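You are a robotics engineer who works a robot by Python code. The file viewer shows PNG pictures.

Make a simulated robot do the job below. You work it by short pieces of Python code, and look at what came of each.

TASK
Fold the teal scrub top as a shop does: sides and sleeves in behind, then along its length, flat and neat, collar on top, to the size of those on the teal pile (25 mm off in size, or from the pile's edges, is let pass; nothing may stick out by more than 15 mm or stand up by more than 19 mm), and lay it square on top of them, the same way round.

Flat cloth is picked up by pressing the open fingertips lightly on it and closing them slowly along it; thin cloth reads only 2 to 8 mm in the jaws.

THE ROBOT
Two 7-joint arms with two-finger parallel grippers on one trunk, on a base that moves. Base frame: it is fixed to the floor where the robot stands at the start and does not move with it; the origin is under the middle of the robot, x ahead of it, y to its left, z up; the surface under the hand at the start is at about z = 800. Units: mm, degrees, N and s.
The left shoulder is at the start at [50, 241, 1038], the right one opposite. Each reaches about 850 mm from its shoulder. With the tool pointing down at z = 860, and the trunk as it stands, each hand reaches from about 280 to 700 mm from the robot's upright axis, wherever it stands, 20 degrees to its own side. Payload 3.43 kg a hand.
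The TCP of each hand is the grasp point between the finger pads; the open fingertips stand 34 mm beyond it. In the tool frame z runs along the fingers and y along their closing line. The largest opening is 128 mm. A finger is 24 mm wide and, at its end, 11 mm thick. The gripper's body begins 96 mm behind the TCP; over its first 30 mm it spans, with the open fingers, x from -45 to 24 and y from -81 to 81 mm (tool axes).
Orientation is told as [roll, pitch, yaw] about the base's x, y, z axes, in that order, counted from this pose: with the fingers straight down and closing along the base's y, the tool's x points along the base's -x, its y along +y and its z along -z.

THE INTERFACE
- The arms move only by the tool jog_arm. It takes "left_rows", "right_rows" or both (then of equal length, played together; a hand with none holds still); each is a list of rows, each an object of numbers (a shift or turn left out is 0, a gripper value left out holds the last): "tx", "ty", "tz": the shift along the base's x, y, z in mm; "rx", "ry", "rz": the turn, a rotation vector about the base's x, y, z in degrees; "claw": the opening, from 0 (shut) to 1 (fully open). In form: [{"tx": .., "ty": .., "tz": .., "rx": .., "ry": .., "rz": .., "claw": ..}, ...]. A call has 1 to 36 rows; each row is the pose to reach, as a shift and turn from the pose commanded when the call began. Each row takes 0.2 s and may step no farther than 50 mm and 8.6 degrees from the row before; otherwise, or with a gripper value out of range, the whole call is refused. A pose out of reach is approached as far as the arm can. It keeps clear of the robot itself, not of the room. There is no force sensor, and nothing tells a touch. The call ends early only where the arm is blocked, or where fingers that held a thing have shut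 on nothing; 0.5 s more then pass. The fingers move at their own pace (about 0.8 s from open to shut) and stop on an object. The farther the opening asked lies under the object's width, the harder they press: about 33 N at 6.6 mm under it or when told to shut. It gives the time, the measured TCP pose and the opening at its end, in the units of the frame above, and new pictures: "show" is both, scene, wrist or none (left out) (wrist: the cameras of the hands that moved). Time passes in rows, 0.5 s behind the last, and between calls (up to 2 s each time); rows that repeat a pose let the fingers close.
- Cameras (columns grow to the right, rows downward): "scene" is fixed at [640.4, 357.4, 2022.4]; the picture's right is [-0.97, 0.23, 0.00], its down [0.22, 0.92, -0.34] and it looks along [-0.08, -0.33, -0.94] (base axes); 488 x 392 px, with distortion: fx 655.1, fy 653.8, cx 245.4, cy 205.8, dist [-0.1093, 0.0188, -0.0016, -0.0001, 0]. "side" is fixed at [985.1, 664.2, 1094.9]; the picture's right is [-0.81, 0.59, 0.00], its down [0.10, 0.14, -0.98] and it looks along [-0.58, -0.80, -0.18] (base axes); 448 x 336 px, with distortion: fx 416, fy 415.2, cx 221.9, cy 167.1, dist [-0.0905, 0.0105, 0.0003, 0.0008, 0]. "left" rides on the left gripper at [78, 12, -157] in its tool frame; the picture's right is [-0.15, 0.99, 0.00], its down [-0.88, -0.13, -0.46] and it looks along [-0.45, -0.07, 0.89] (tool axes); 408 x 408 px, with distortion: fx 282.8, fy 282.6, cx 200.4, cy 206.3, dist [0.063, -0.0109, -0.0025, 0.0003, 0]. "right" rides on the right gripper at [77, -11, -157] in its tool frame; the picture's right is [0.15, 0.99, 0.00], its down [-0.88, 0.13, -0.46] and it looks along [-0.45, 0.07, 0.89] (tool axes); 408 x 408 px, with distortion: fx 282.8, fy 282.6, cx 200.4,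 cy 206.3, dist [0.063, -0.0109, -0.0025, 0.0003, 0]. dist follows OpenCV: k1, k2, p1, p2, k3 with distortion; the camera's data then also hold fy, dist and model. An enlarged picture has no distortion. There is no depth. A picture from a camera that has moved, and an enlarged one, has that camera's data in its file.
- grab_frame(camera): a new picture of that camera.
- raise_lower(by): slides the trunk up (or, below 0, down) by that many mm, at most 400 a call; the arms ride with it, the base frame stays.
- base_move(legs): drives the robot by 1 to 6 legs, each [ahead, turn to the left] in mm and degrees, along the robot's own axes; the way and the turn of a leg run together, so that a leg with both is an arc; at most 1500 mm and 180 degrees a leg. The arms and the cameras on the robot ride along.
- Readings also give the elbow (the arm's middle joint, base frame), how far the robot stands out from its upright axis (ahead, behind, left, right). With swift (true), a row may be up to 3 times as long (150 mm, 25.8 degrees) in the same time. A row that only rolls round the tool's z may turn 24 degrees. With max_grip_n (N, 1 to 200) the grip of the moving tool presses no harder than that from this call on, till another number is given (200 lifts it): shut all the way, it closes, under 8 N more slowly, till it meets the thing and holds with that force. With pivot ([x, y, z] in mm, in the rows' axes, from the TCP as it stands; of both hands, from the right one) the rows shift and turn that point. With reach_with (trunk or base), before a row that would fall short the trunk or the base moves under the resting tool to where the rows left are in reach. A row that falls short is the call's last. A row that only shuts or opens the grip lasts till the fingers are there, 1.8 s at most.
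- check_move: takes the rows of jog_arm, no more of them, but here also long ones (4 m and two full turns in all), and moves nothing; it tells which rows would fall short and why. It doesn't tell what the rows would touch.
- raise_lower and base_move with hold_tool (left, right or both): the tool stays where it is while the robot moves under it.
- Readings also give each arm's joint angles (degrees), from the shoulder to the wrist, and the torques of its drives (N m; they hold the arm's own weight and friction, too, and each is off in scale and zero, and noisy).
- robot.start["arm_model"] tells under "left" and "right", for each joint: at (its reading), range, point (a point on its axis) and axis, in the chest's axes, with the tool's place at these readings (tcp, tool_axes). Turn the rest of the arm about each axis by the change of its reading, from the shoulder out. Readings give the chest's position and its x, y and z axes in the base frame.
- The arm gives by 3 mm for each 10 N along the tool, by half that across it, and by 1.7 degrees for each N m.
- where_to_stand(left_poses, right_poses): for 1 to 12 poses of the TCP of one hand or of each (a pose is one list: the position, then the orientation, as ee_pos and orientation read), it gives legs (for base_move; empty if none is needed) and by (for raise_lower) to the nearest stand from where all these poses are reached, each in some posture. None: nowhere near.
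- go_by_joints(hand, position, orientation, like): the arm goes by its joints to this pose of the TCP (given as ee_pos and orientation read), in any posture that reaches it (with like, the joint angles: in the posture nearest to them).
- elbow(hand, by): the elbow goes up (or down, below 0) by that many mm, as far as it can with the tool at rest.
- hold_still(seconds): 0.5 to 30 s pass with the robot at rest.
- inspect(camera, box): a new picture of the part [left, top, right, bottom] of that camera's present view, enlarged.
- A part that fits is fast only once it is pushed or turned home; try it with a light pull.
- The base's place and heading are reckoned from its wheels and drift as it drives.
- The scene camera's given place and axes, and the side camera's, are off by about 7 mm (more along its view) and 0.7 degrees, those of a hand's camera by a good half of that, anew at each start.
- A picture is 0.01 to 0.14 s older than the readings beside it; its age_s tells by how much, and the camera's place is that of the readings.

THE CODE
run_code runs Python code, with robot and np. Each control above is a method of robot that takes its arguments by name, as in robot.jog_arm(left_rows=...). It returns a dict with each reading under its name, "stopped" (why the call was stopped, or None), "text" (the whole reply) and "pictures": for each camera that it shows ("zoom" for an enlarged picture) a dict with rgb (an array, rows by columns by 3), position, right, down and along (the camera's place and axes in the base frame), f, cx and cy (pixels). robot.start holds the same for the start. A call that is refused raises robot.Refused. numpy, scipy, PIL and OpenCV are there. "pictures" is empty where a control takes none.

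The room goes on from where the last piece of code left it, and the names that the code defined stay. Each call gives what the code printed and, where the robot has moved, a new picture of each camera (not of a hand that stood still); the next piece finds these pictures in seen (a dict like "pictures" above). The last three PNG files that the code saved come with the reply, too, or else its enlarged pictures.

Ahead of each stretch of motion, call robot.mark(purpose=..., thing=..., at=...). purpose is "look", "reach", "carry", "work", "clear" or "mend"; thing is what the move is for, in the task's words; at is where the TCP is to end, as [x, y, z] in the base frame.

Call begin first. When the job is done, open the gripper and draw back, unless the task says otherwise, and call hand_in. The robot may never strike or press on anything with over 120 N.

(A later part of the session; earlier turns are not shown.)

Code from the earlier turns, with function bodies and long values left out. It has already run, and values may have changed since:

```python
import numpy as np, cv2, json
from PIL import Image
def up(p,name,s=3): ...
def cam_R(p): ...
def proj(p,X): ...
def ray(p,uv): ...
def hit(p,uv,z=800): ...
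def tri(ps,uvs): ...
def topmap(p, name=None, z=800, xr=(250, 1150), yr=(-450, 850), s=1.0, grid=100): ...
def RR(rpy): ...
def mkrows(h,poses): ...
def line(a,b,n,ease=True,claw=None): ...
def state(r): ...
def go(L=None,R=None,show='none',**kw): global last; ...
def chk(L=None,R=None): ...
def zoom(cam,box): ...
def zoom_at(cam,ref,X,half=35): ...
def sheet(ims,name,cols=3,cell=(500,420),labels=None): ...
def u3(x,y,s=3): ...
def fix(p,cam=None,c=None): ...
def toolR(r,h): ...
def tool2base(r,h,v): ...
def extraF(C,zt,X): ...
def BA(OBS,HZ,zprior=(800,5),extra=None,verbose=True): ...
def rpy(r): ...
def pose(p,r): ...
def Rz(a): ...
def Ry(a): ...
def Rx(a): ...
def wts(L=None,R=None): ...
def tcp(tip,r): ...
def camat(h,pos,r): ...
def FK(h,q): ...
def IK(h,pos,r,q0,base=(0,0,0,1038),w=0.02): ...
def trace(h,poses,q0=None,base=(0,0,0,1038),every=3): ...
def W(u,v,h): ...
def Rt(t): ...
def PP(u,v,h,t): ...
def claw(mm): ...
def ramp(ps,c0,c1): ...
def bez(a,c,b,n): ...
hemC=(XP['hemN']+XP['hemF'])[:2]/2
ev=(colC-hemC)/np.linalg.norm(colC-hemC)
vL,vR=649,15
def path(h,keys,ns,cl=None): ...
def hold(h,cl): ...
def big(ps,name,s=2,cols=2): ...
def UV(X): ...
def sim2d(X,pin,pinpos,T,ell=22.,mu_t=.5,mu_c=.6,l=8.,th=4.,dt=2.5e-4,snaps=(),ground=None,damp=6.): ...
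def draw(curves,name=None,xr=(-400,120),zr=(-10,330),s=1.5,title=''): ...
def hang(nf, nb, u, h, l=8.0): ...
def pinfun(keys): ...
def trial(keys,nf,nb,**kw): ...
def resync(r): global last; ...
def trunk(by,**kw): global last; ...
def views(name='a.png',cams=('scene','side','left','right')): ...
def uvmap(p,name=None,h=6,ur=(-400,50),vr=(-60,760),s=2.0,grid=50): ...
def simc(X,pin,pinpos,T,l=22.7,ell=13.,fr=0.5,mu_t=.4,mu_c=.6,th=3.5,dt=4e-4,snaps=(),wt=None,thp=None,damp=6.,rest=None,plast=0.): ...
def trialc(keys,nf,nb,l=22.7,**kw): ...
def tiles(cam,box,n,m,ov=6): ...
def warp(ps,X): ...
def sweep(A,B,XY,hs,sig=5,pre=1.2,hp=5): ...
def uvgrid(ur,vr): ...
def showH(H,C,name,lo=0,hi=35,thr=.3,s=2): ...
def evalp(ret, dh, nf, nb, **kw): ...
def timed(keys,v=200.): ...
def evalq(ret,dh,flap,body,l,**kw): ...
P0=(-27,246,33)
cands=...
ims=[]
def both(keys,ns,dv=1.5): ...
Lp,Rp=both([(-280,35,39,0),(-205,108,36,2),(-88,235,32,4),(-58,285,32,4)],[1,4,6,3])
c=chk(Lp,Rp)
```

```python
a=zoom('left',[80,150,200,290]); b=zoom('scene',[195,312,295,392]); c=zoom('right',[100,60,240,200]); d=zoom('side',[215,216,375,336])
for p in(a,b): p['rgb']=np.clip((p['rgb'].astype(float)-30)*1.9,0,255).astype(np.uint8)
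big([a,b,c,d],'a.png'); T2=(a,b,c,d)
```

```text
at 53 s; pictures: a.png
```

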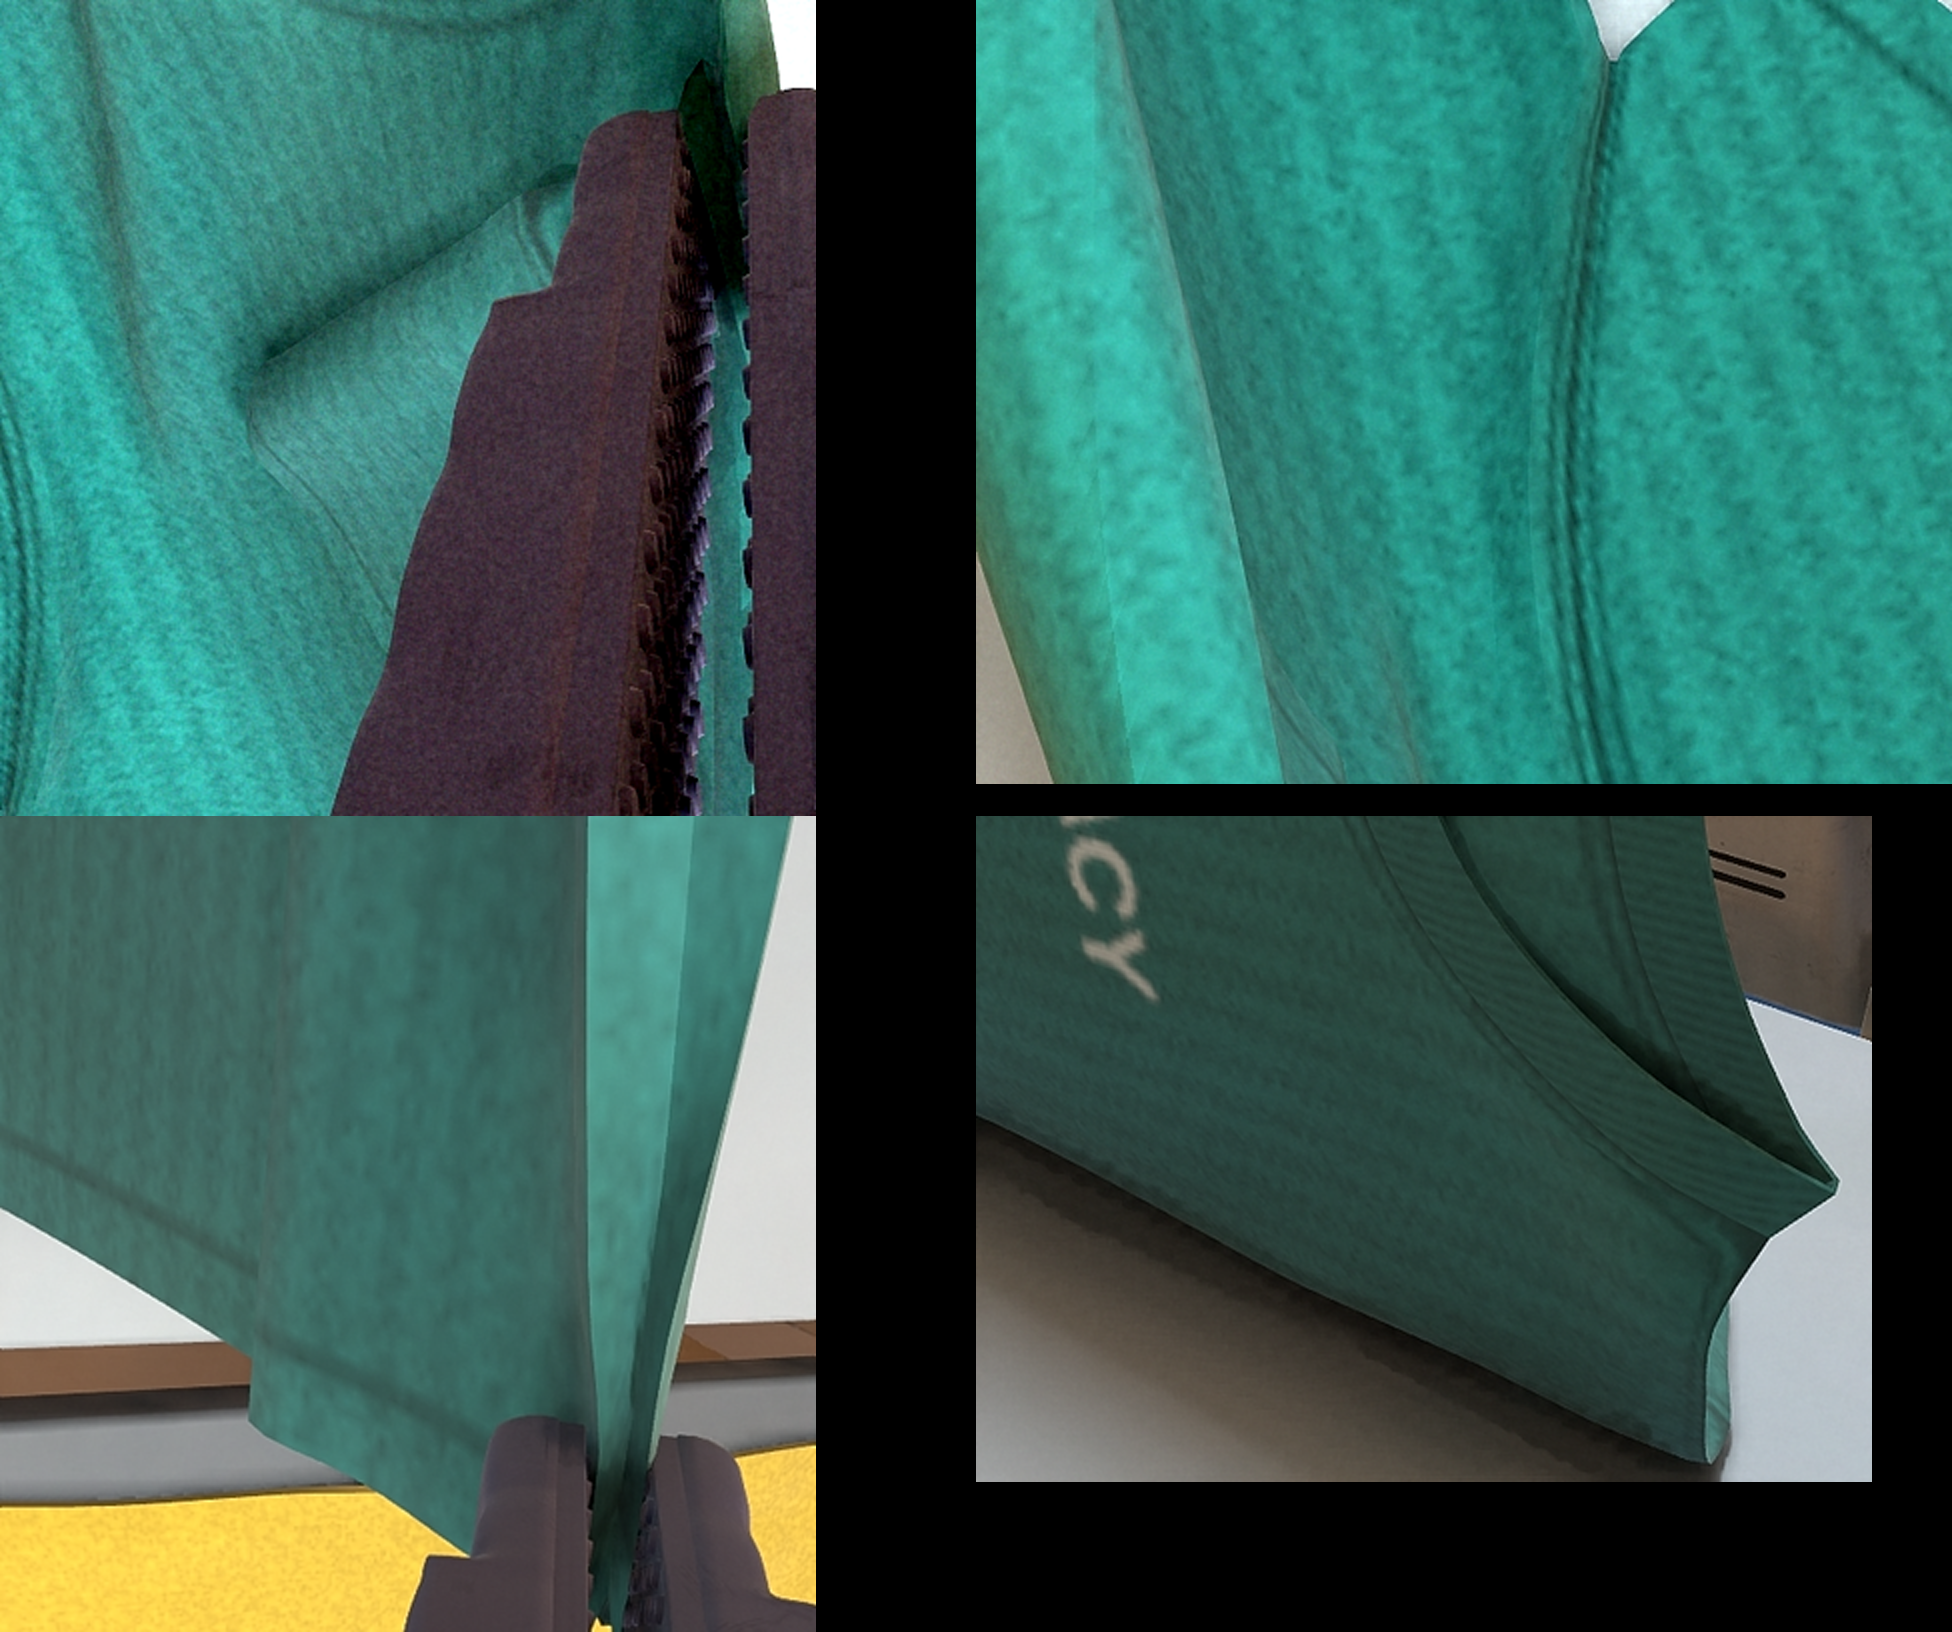

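```python
def hitv(p,uv,v):
    r_=ray(p,uv); o=np.asarray(p['position'],float); n=np.r_[ev,0]; t=(v+np.r_[hemC,0]@n-o@n)/(r_@n); return o+t*r_
for v in(515,525,535): print('tip',UV(hitv(fix(T2[0]),u3(250,430,2),v)))
B=-60
Lp,Rp=both([(B-12,266,32,4),(B-40,253,32,4),(B-72,247,32,4)],[1,2,2])
c=chk(Lp,Rp)
if 'every row' in c['text']:
    r=go(Lp,Rp)
    Ve=views()
    a=zoom('scene',[110,100,310,260]); b=zoom('scene',[160,232,360,392])
    m1=uvmap([Ve['scene'],a,b],h=5); m2=uvmap(Ve['left'],h=5,ur=(-350,50))
    Image.fromarray(np.vstack([m1,m2])).save('b.png')
```

```text
tip [-78.8 515.   28.3]
tip [-81.8 525.   48.4]
tip [-84.8 535.   68.6]
every row is in reach
left [568.8, 386.1, 1077.7] [32.5, 0.2, -87.4] open 6.5 | cmd [ 568.9  386.7 1078. ] | q [111.7, 67.3, -101.1, 99.3, 80.7, -70.9, -53.7] tq [11.18, -3.68, 7.09, -2.62, -0.56, 0.06, -0.02]
right [598.9, -249.4, 1069.5] [32.0, 0.1, -87.3] open 6.1 | cmd [ 598.7 -249.6 1070. ] | q [101.8, 49.7, -90.9, 97.6, -104.5, 74.5, -42.5] tq [9.68, -1.26, 6.4, -0.45, -0.75, -0.31, -0.07]
t 54.3 stopped None chest [0.3, -0.0, 1186.9] base [-1.9, 3.4, 0.1]
at 56 s; pictures: scene, right, left, side, a.png, b.png
```

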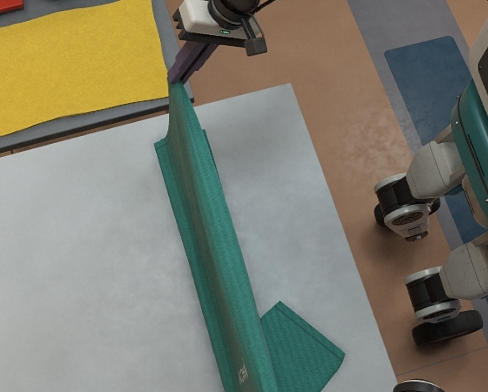

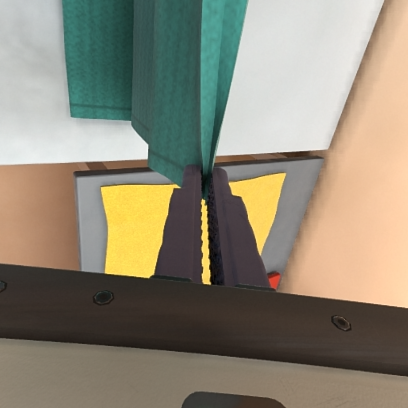

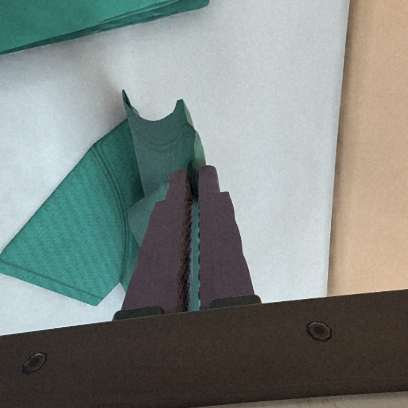

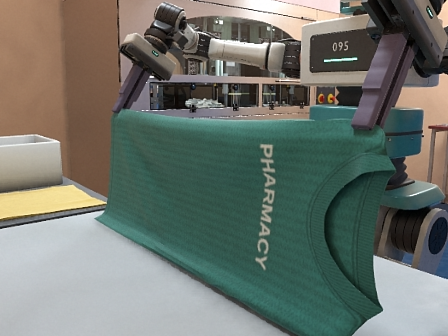

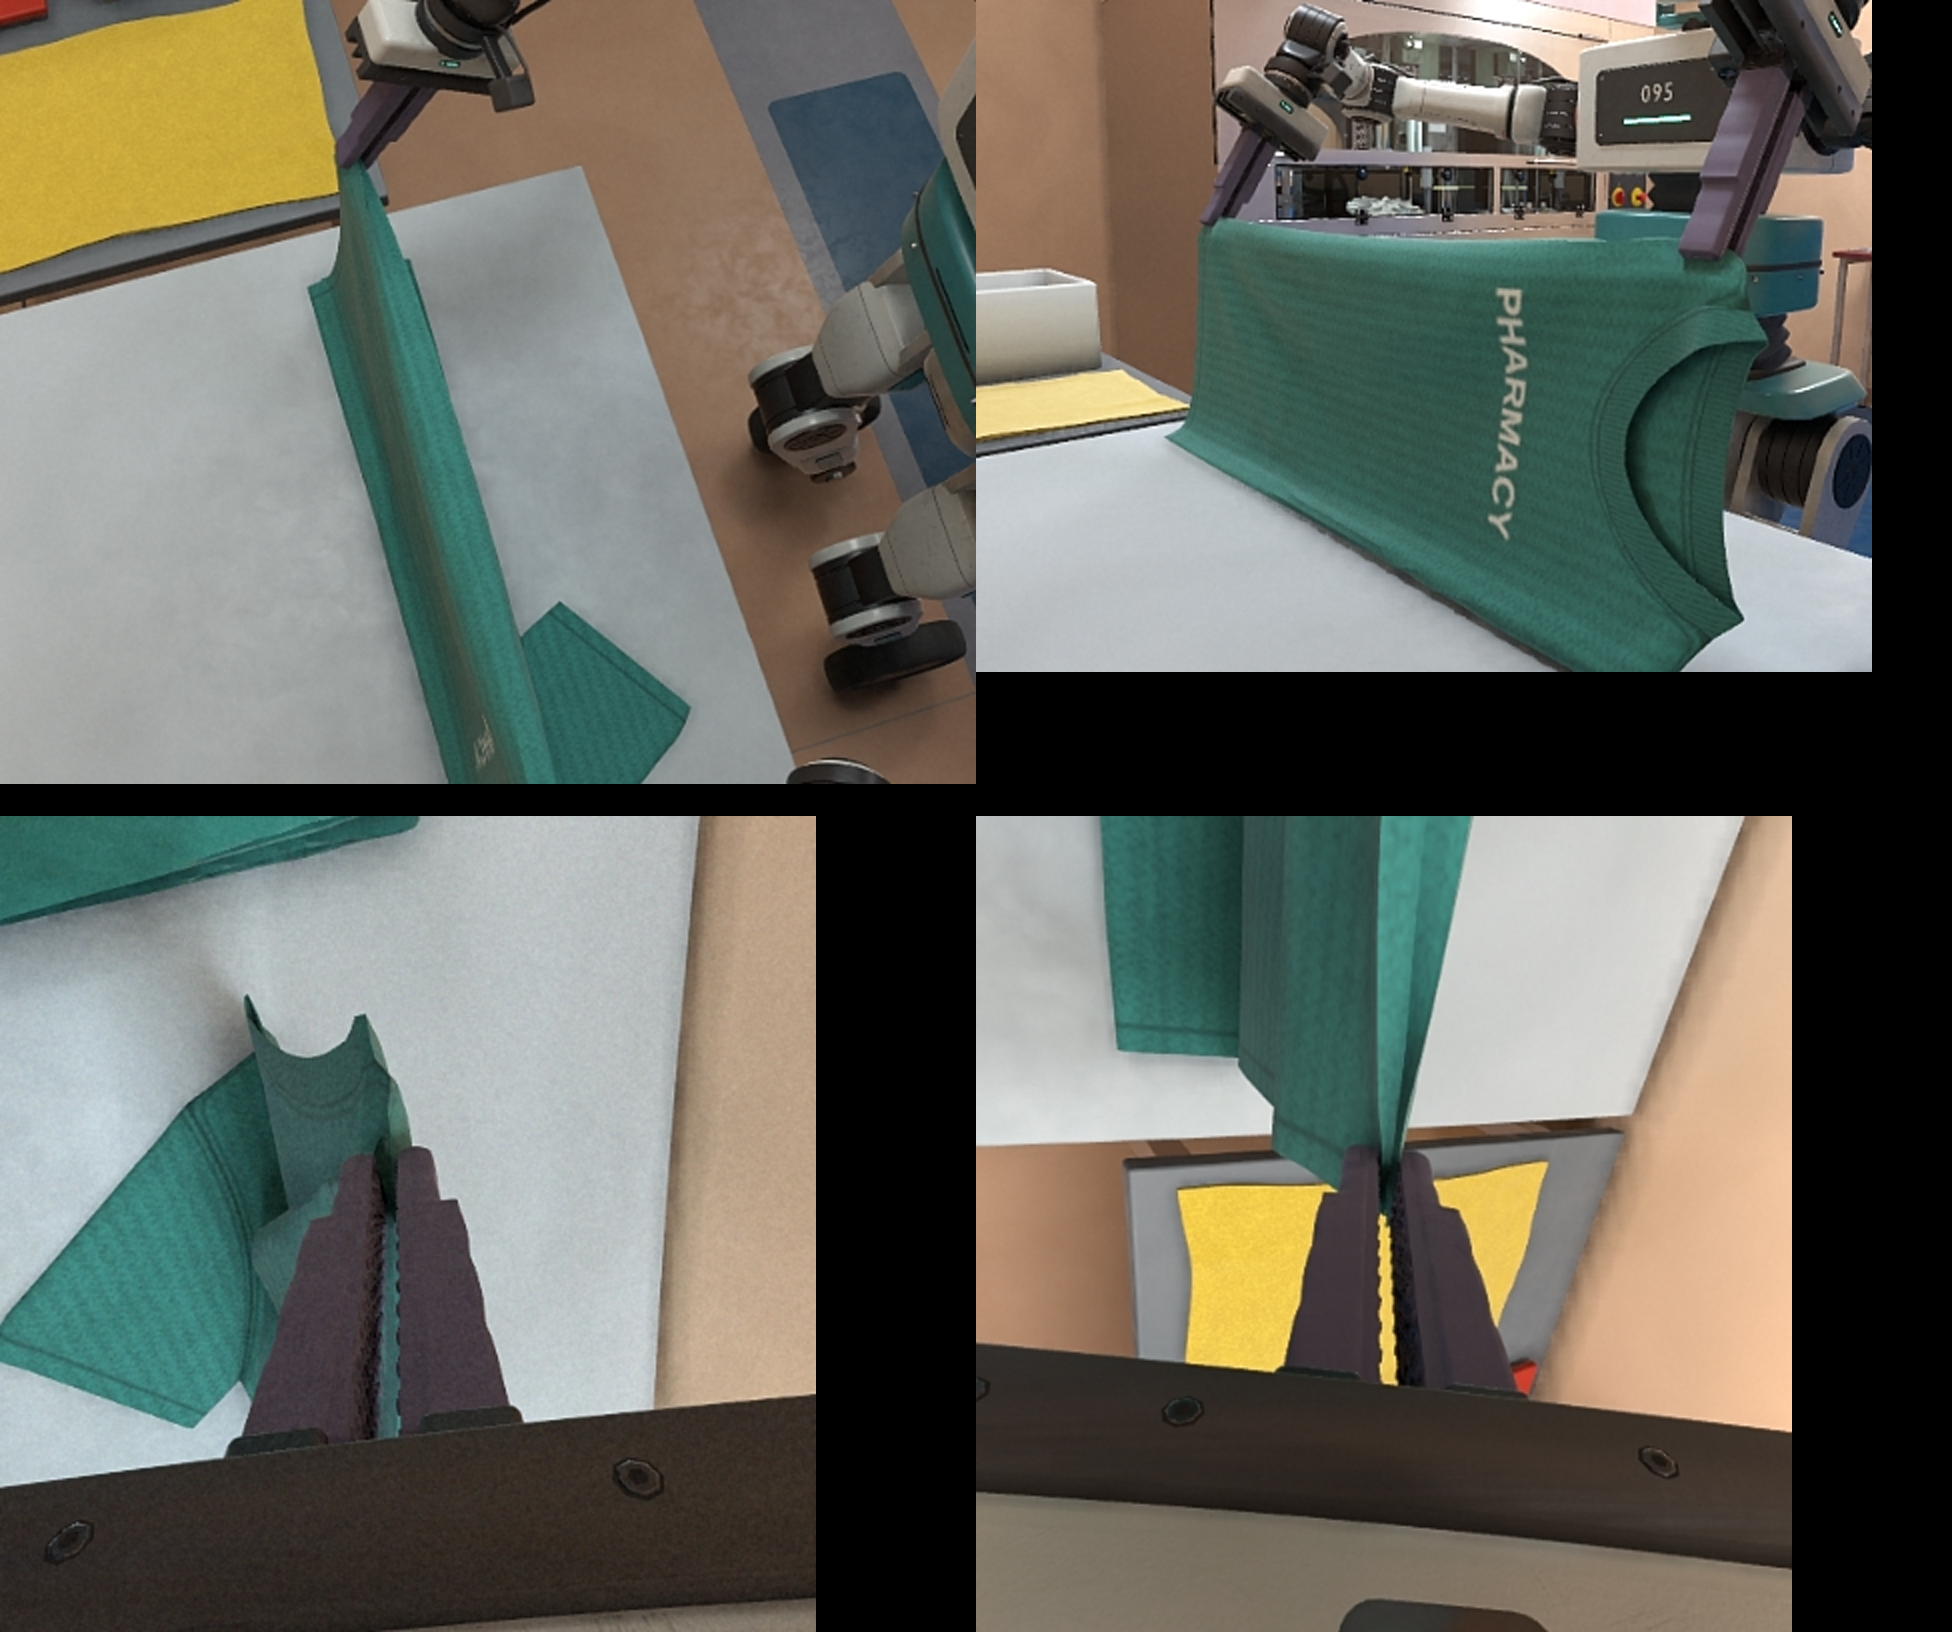

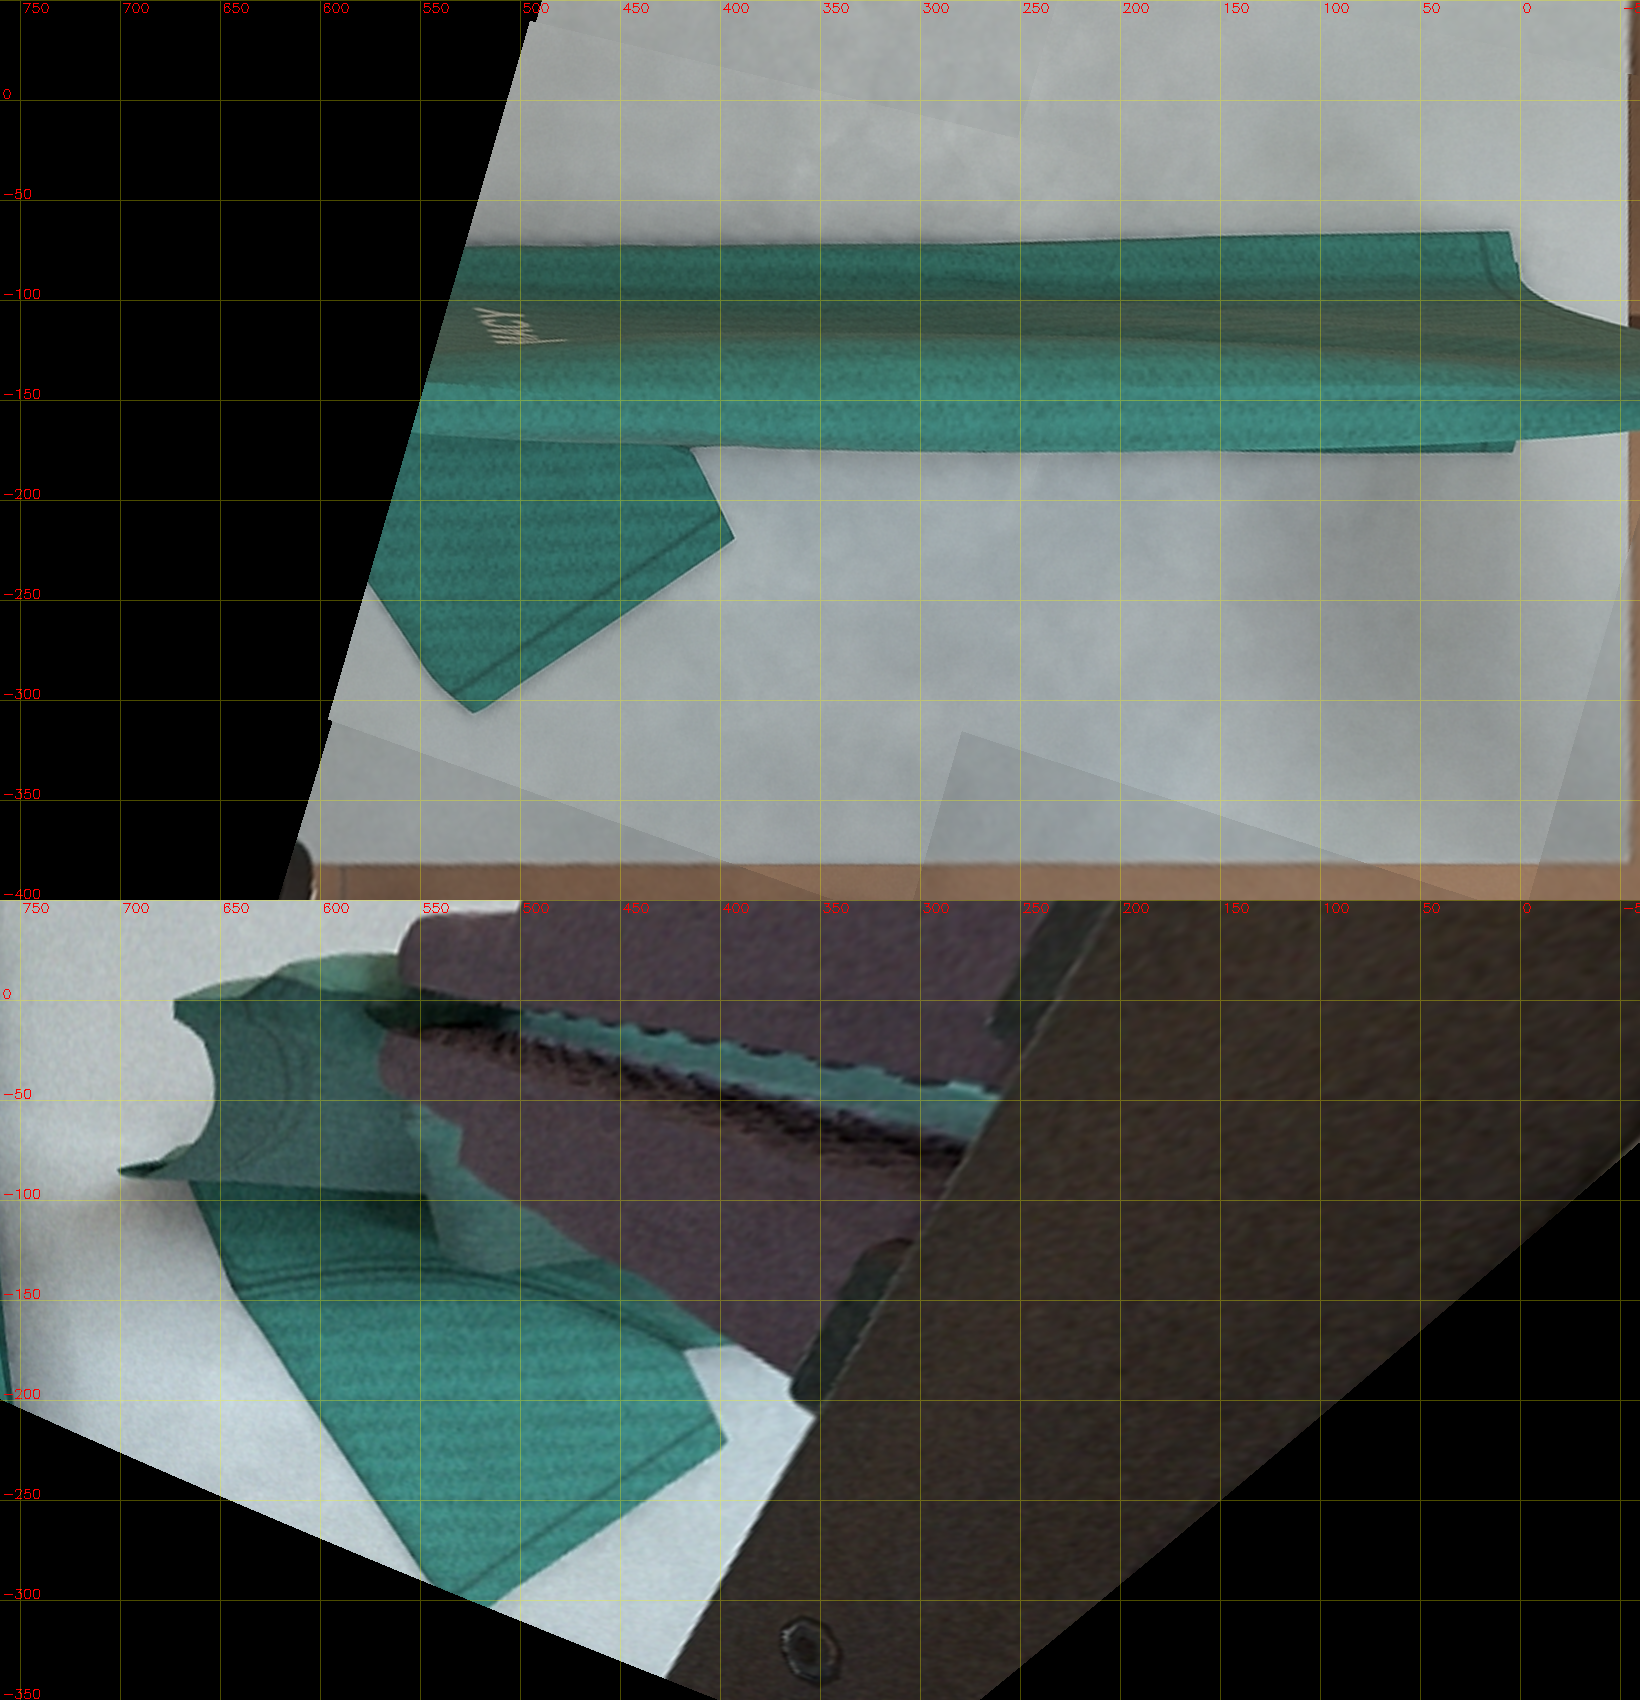

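```python
a=zoom('left',[95,165,175,275]); d=zoom('side',[90,195,250,315])
a['rgb']=np.clip((a['rgb'].astype(float)-25)*2.0,0,255).astype(np.uint8)
big([a,d],'a.png'); T3=(a,d)
for v in(515,525,535): print('tip',UV(hitv(fix(Ve['left']),u3(253,1252-816,2),v)))
```

```text
tip [-129.6  515.   -12.1]
tip [-133.7  525.     8.2]
tip [-137.8  535.    28.4]
at 56 s; pictures: a.png
```

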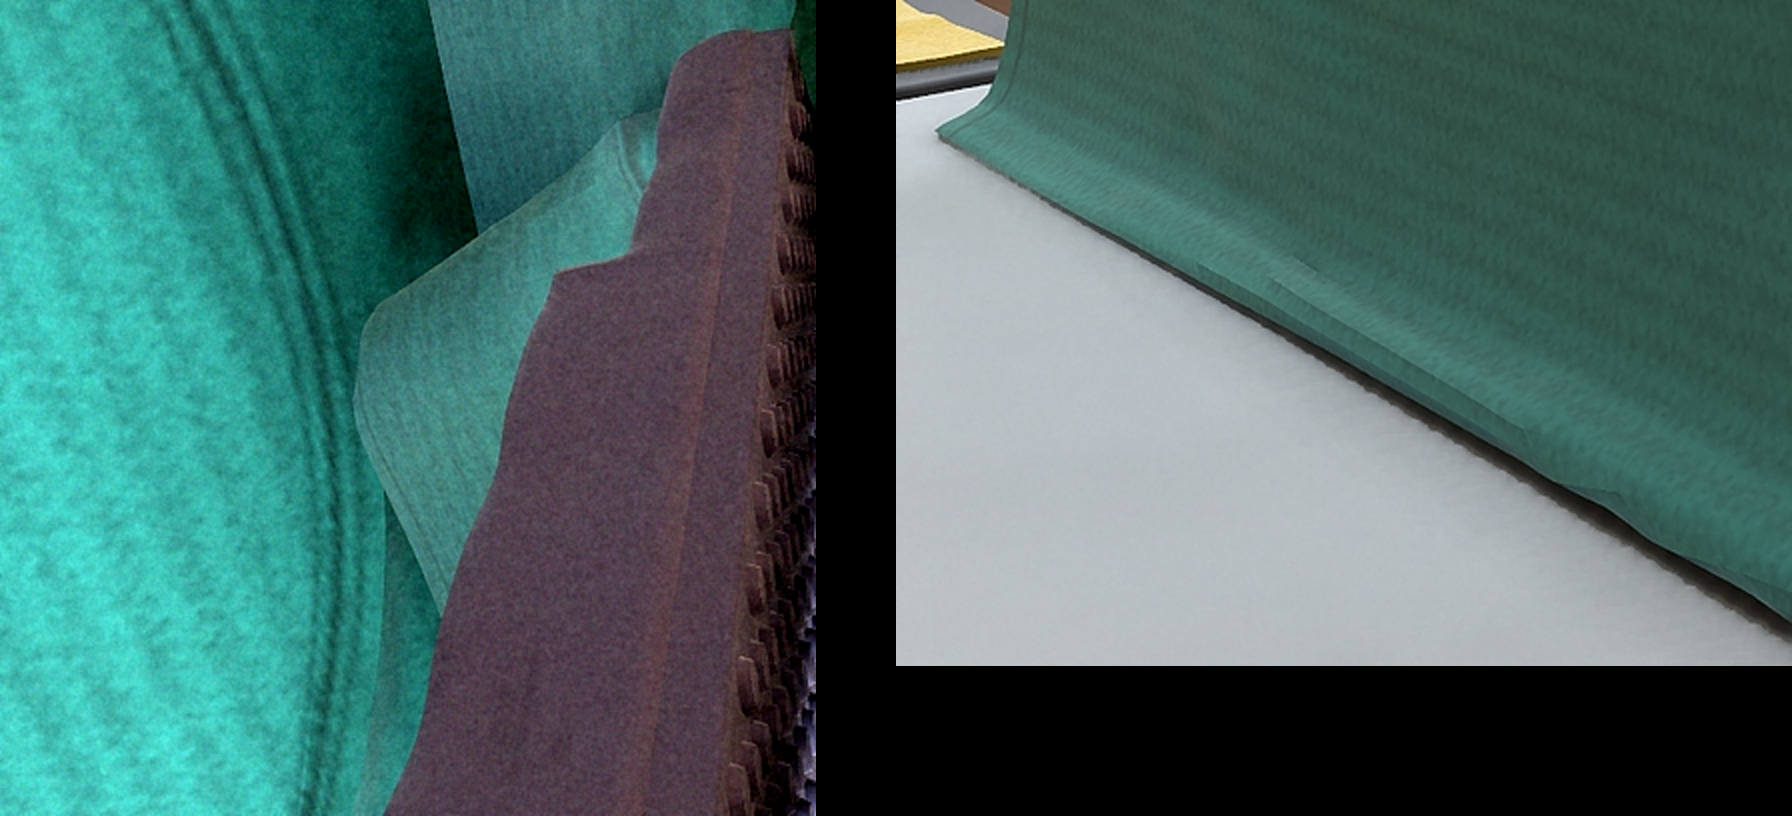

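```python
Lp,Rp=both([(-113,247,32,4),(-94,245,32,4)],[2,2])
r=go(Lp,Rp)
Ve=views()
a=zoom('scene',[110,100,310,260]); b=zoom('scene',[160,232,360,392])
m1=uvmap([Ve['scene'],a,b],h=5,ur=(-250,0))
a=zoom('left',[95,165,175,275]); d=zoom('side',[90,195,250,315]); a['rgb']=np.clip((a['rgb'].astype(float)-25)*2.0,0,255).astype(np.uint8)
big([a,d],'b.png'); Image.fromarray(m1).save('c.png')
```

```text
left [607.4, 388.1, 1075.6] [31.6, -0.1, -87.5] open 6.5 | cmd [ 606.9  388.5 1076. ] | q [109.0, 60.8, -100.2, 88.5, 82.9, -69.3, -58.1] tq [12.65, -2.02, 7.05, -2.4, -0.73, 0.28, 0.04]
right [636.0, -247.4, 1067.7] [31.8, 0.1, -87.2] open 6.1 | cmd [ 636.6 -247.8 1068. ] | q [100.4, 44.4, -90.6, 87.3, -103.8, 72.8, -47.5] tq [11.16, 0.46, 6.46, 0.08, -0.99, -0.65, 0.01]
t 57.6 stopped None chest [-0.0, -0.0, 1186.9] base [-1.9, 3.4, 0.1]
at 59 s; pictures: scene, right, left, side, a.png, b.png, c.png
```

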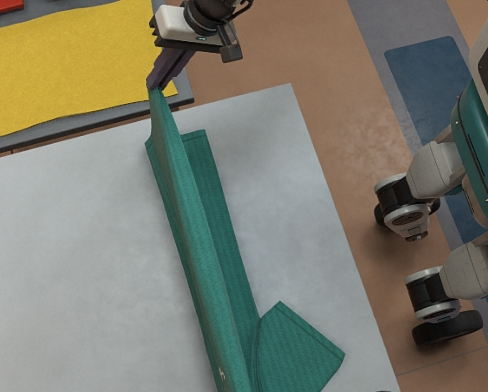

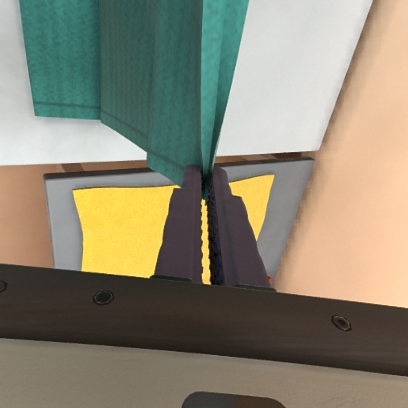

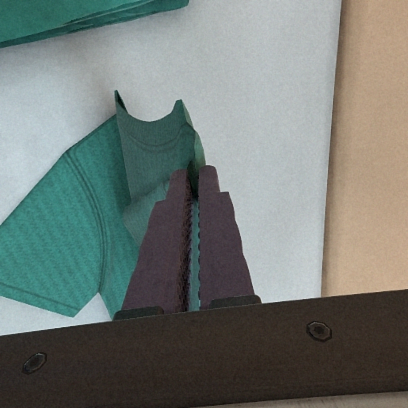

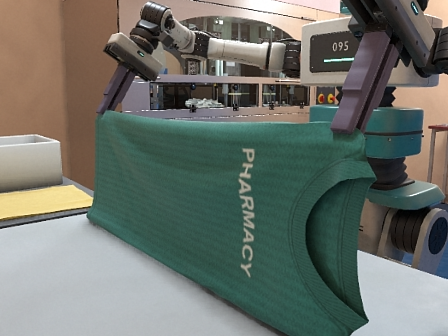

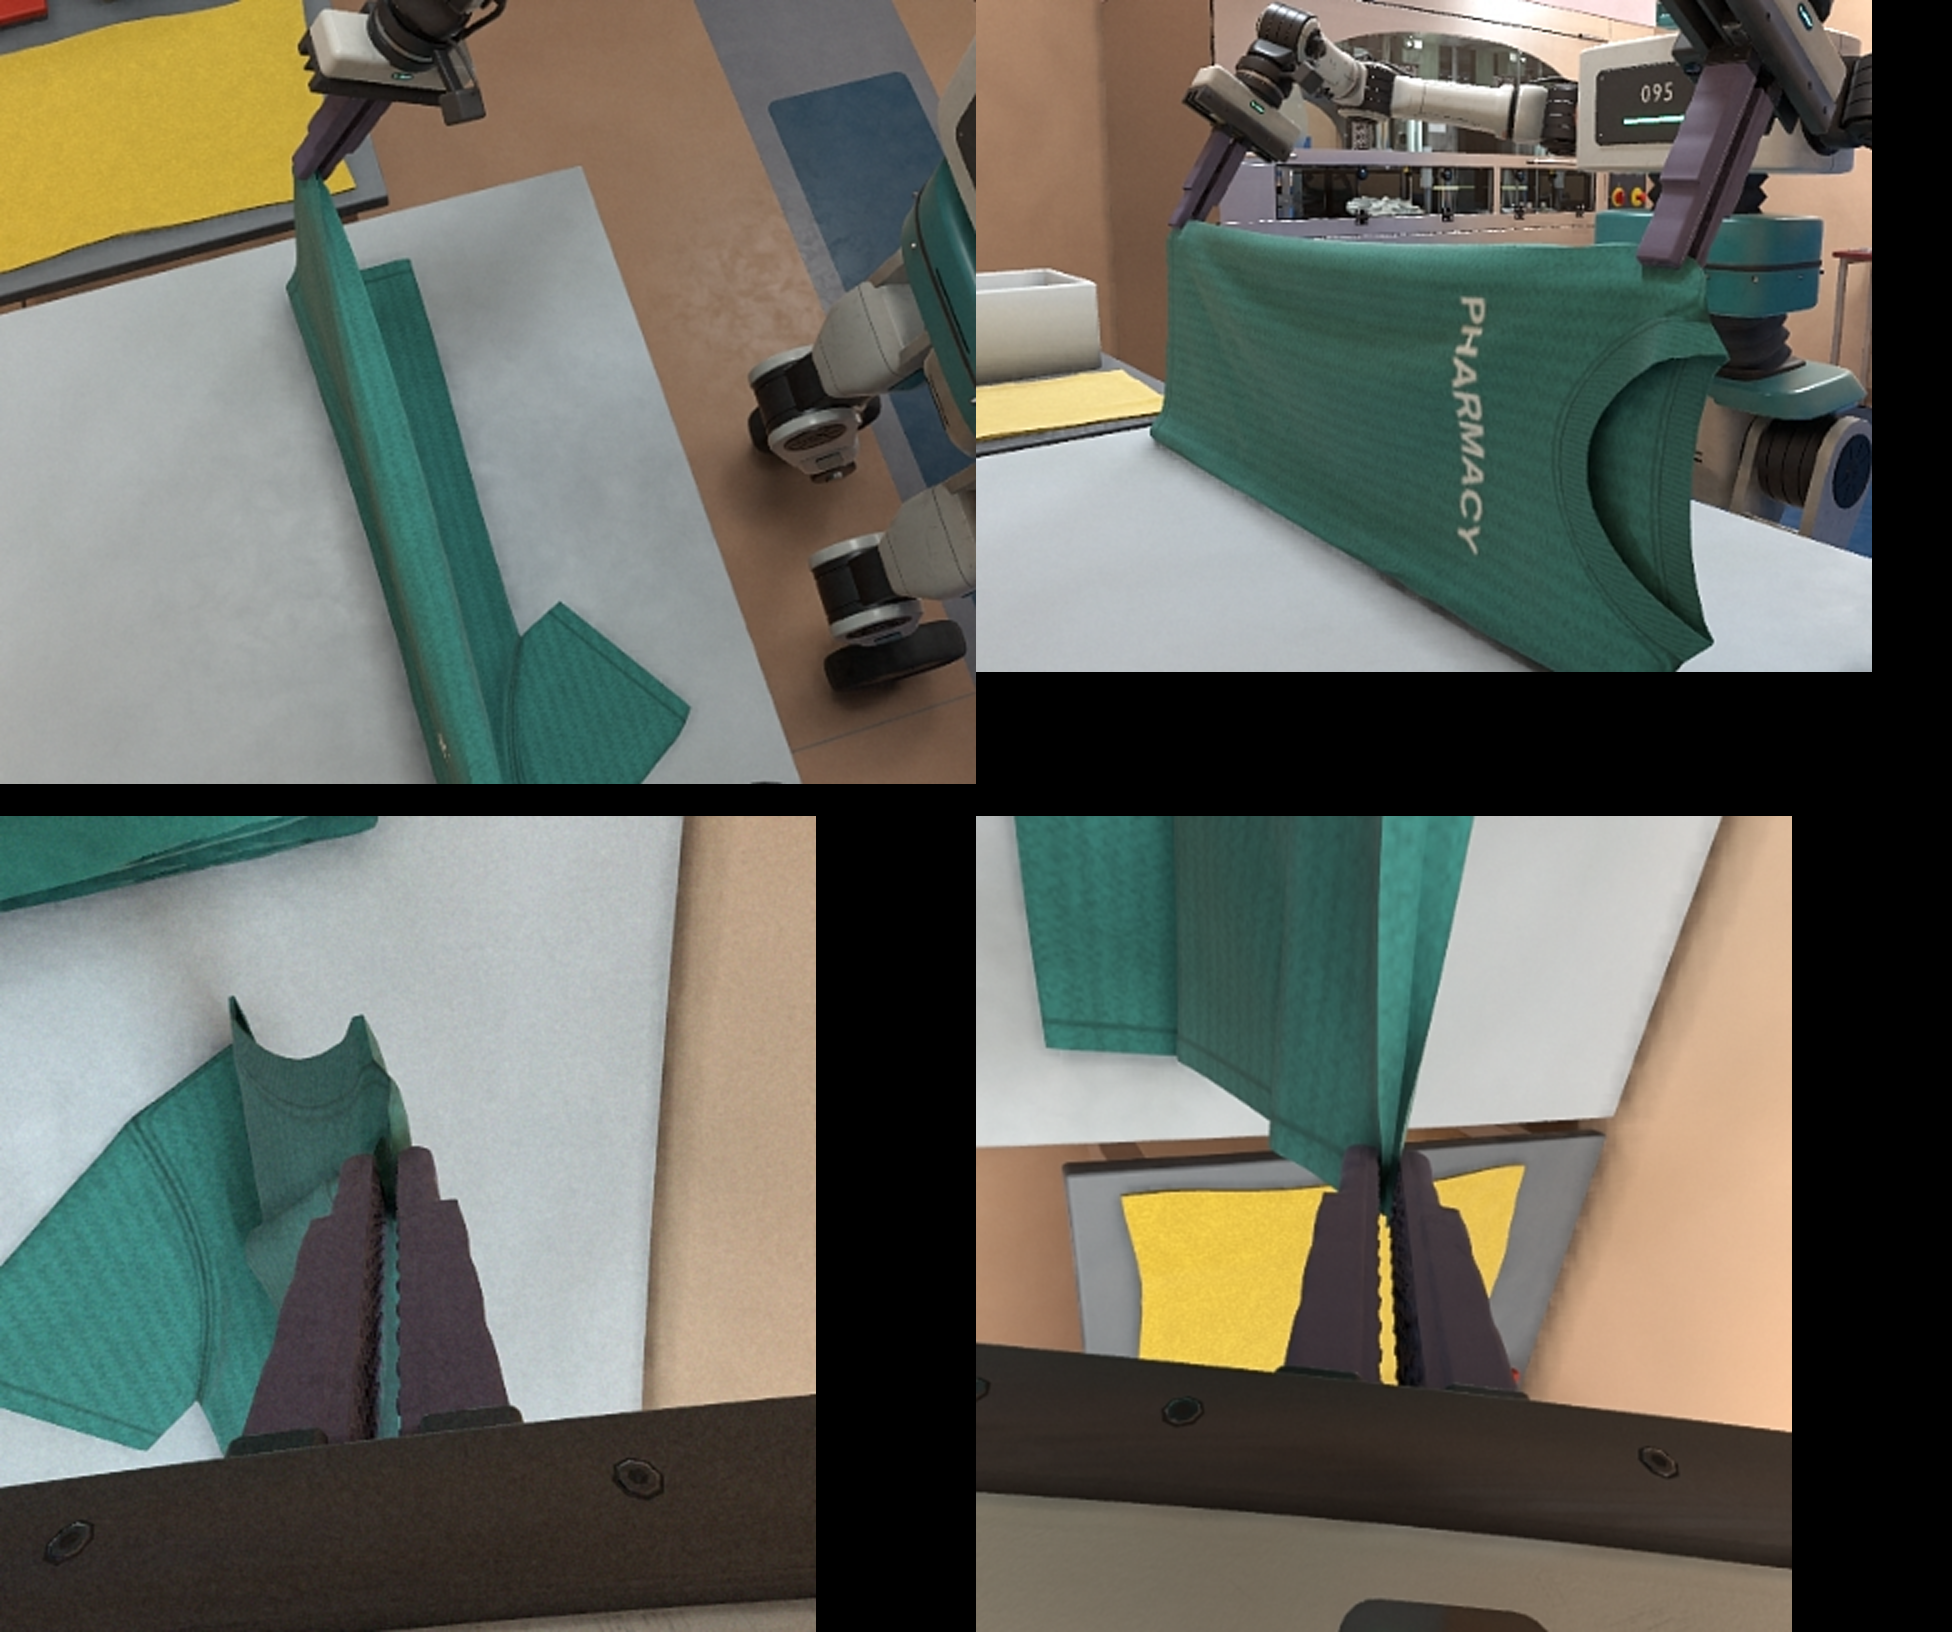

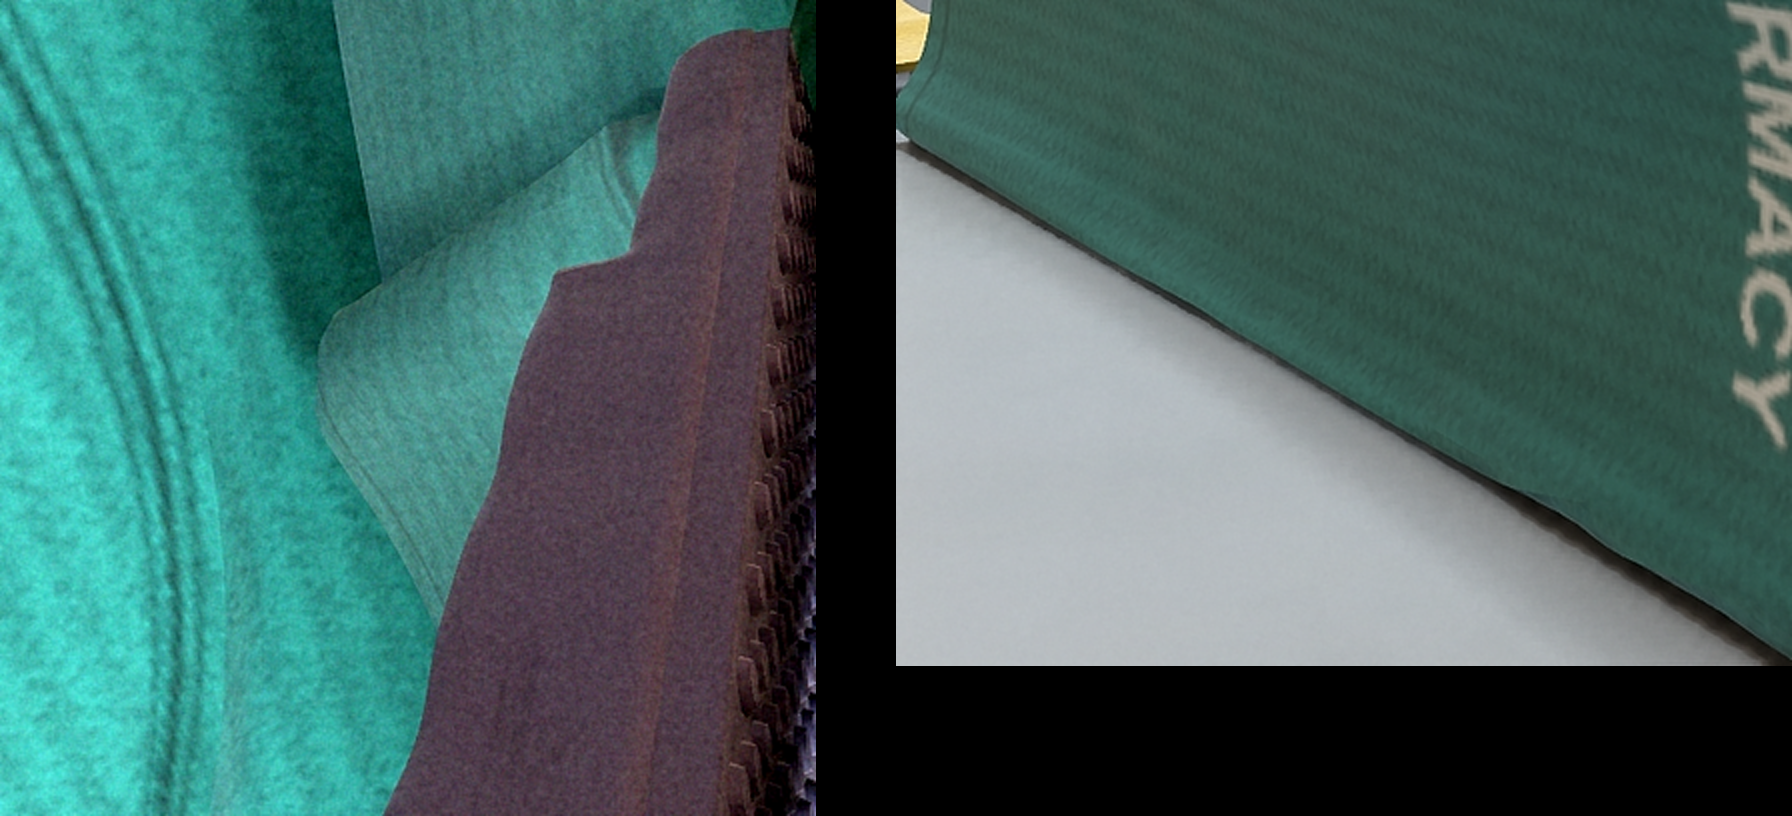

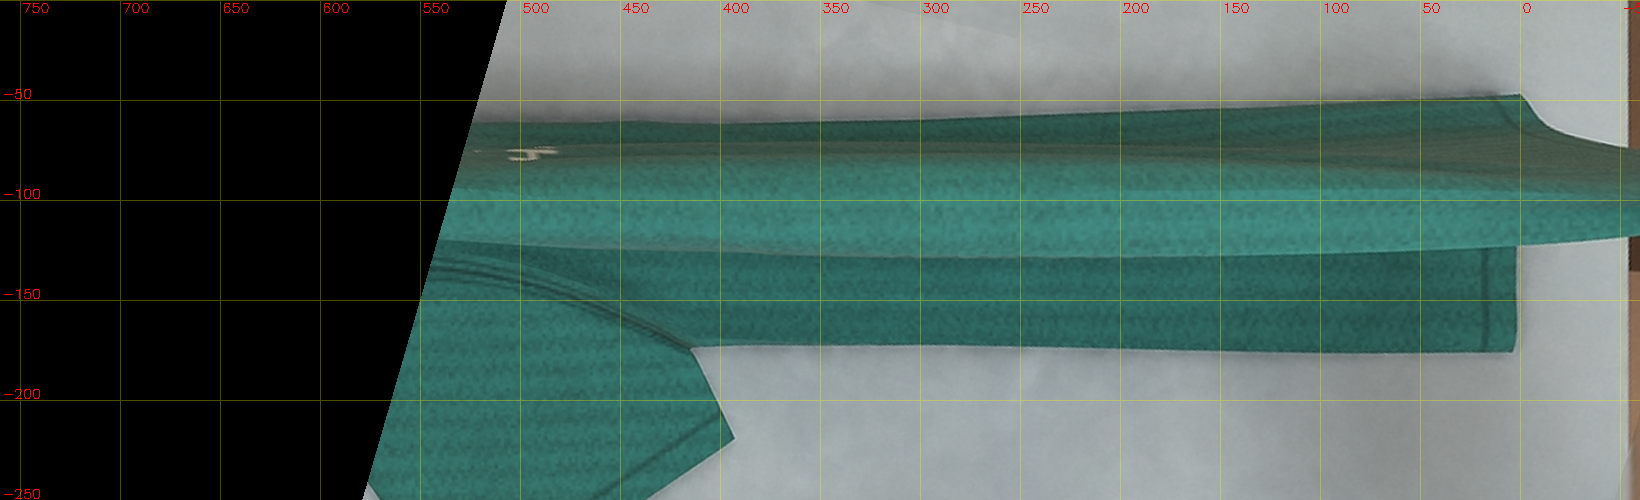

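```python
def two(KL,KR,ns,dv=1.5):
    return path('left',[PP(u,vL+dv,h,t) for u,h,t in KL],ns), path('right',[PP(u,vR-dv,h,t) for u,h,t in KR],ns)
Lp,Rp=two([(-95,248,32),(-104,233,32),(-130,210,33),(-171,170,34)],[(-128,250,32),(-141,236,32),(-161,212,33),(-189,171,34)],[2,1,2,2])
c=chk(Lp,Rp)
if 'every row' in c['text']:
    robot.mark(purpose='work',thing='teal scrub top: lay the front over, near side and sleeve under',at=[float(v) for v in PP(-311,vL,19,36)[0]])
    r=go(Lp,Rp)
    Ve=views()
    a=zoom('scene',[110,100,310,260]); b=zoom('scene',[160,232,360,392])
    m1=uvmap([Ve['scene'],a,b],h=7,ur=(-330,0)); m2=uvmap(Ve['left'],h=7,ur=(-330,0))
    Image.fromarray(np.vstack([m1,m2])).save('b.png')
```

```text
every row is in reach
left [528.7, 384.5, 995.9] [34.1, -0.2, -87.5] open 6.5 | cmd [528.9 384.9 996.3] | q [102.2, 76.3, -103.2, 112.3, 69.2, -61.6, -45.5] tq [9.81, -2.2, 7.22, -2.36, -0.58, 0.02, -0.06]
right [540.3, -252.7, 997.0] [34.1, 0.2, -87.4] open 6.1 | cmd [ 540.8 -252.3  997.3] | q [95.0, 59.3, -95.1, 115.7, -116.8, 68.8, -30.4] tq [9.1, -0.59, 6.44, 0.03, -0.81, -0.19, -0.06]
t 60.7 stopped None chest [0.1, 0.0, 1187.7] base [-1.9, 3.4, 0.1]
at 62 s; pictures: scene, right, left, side, a.png, b.png
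```

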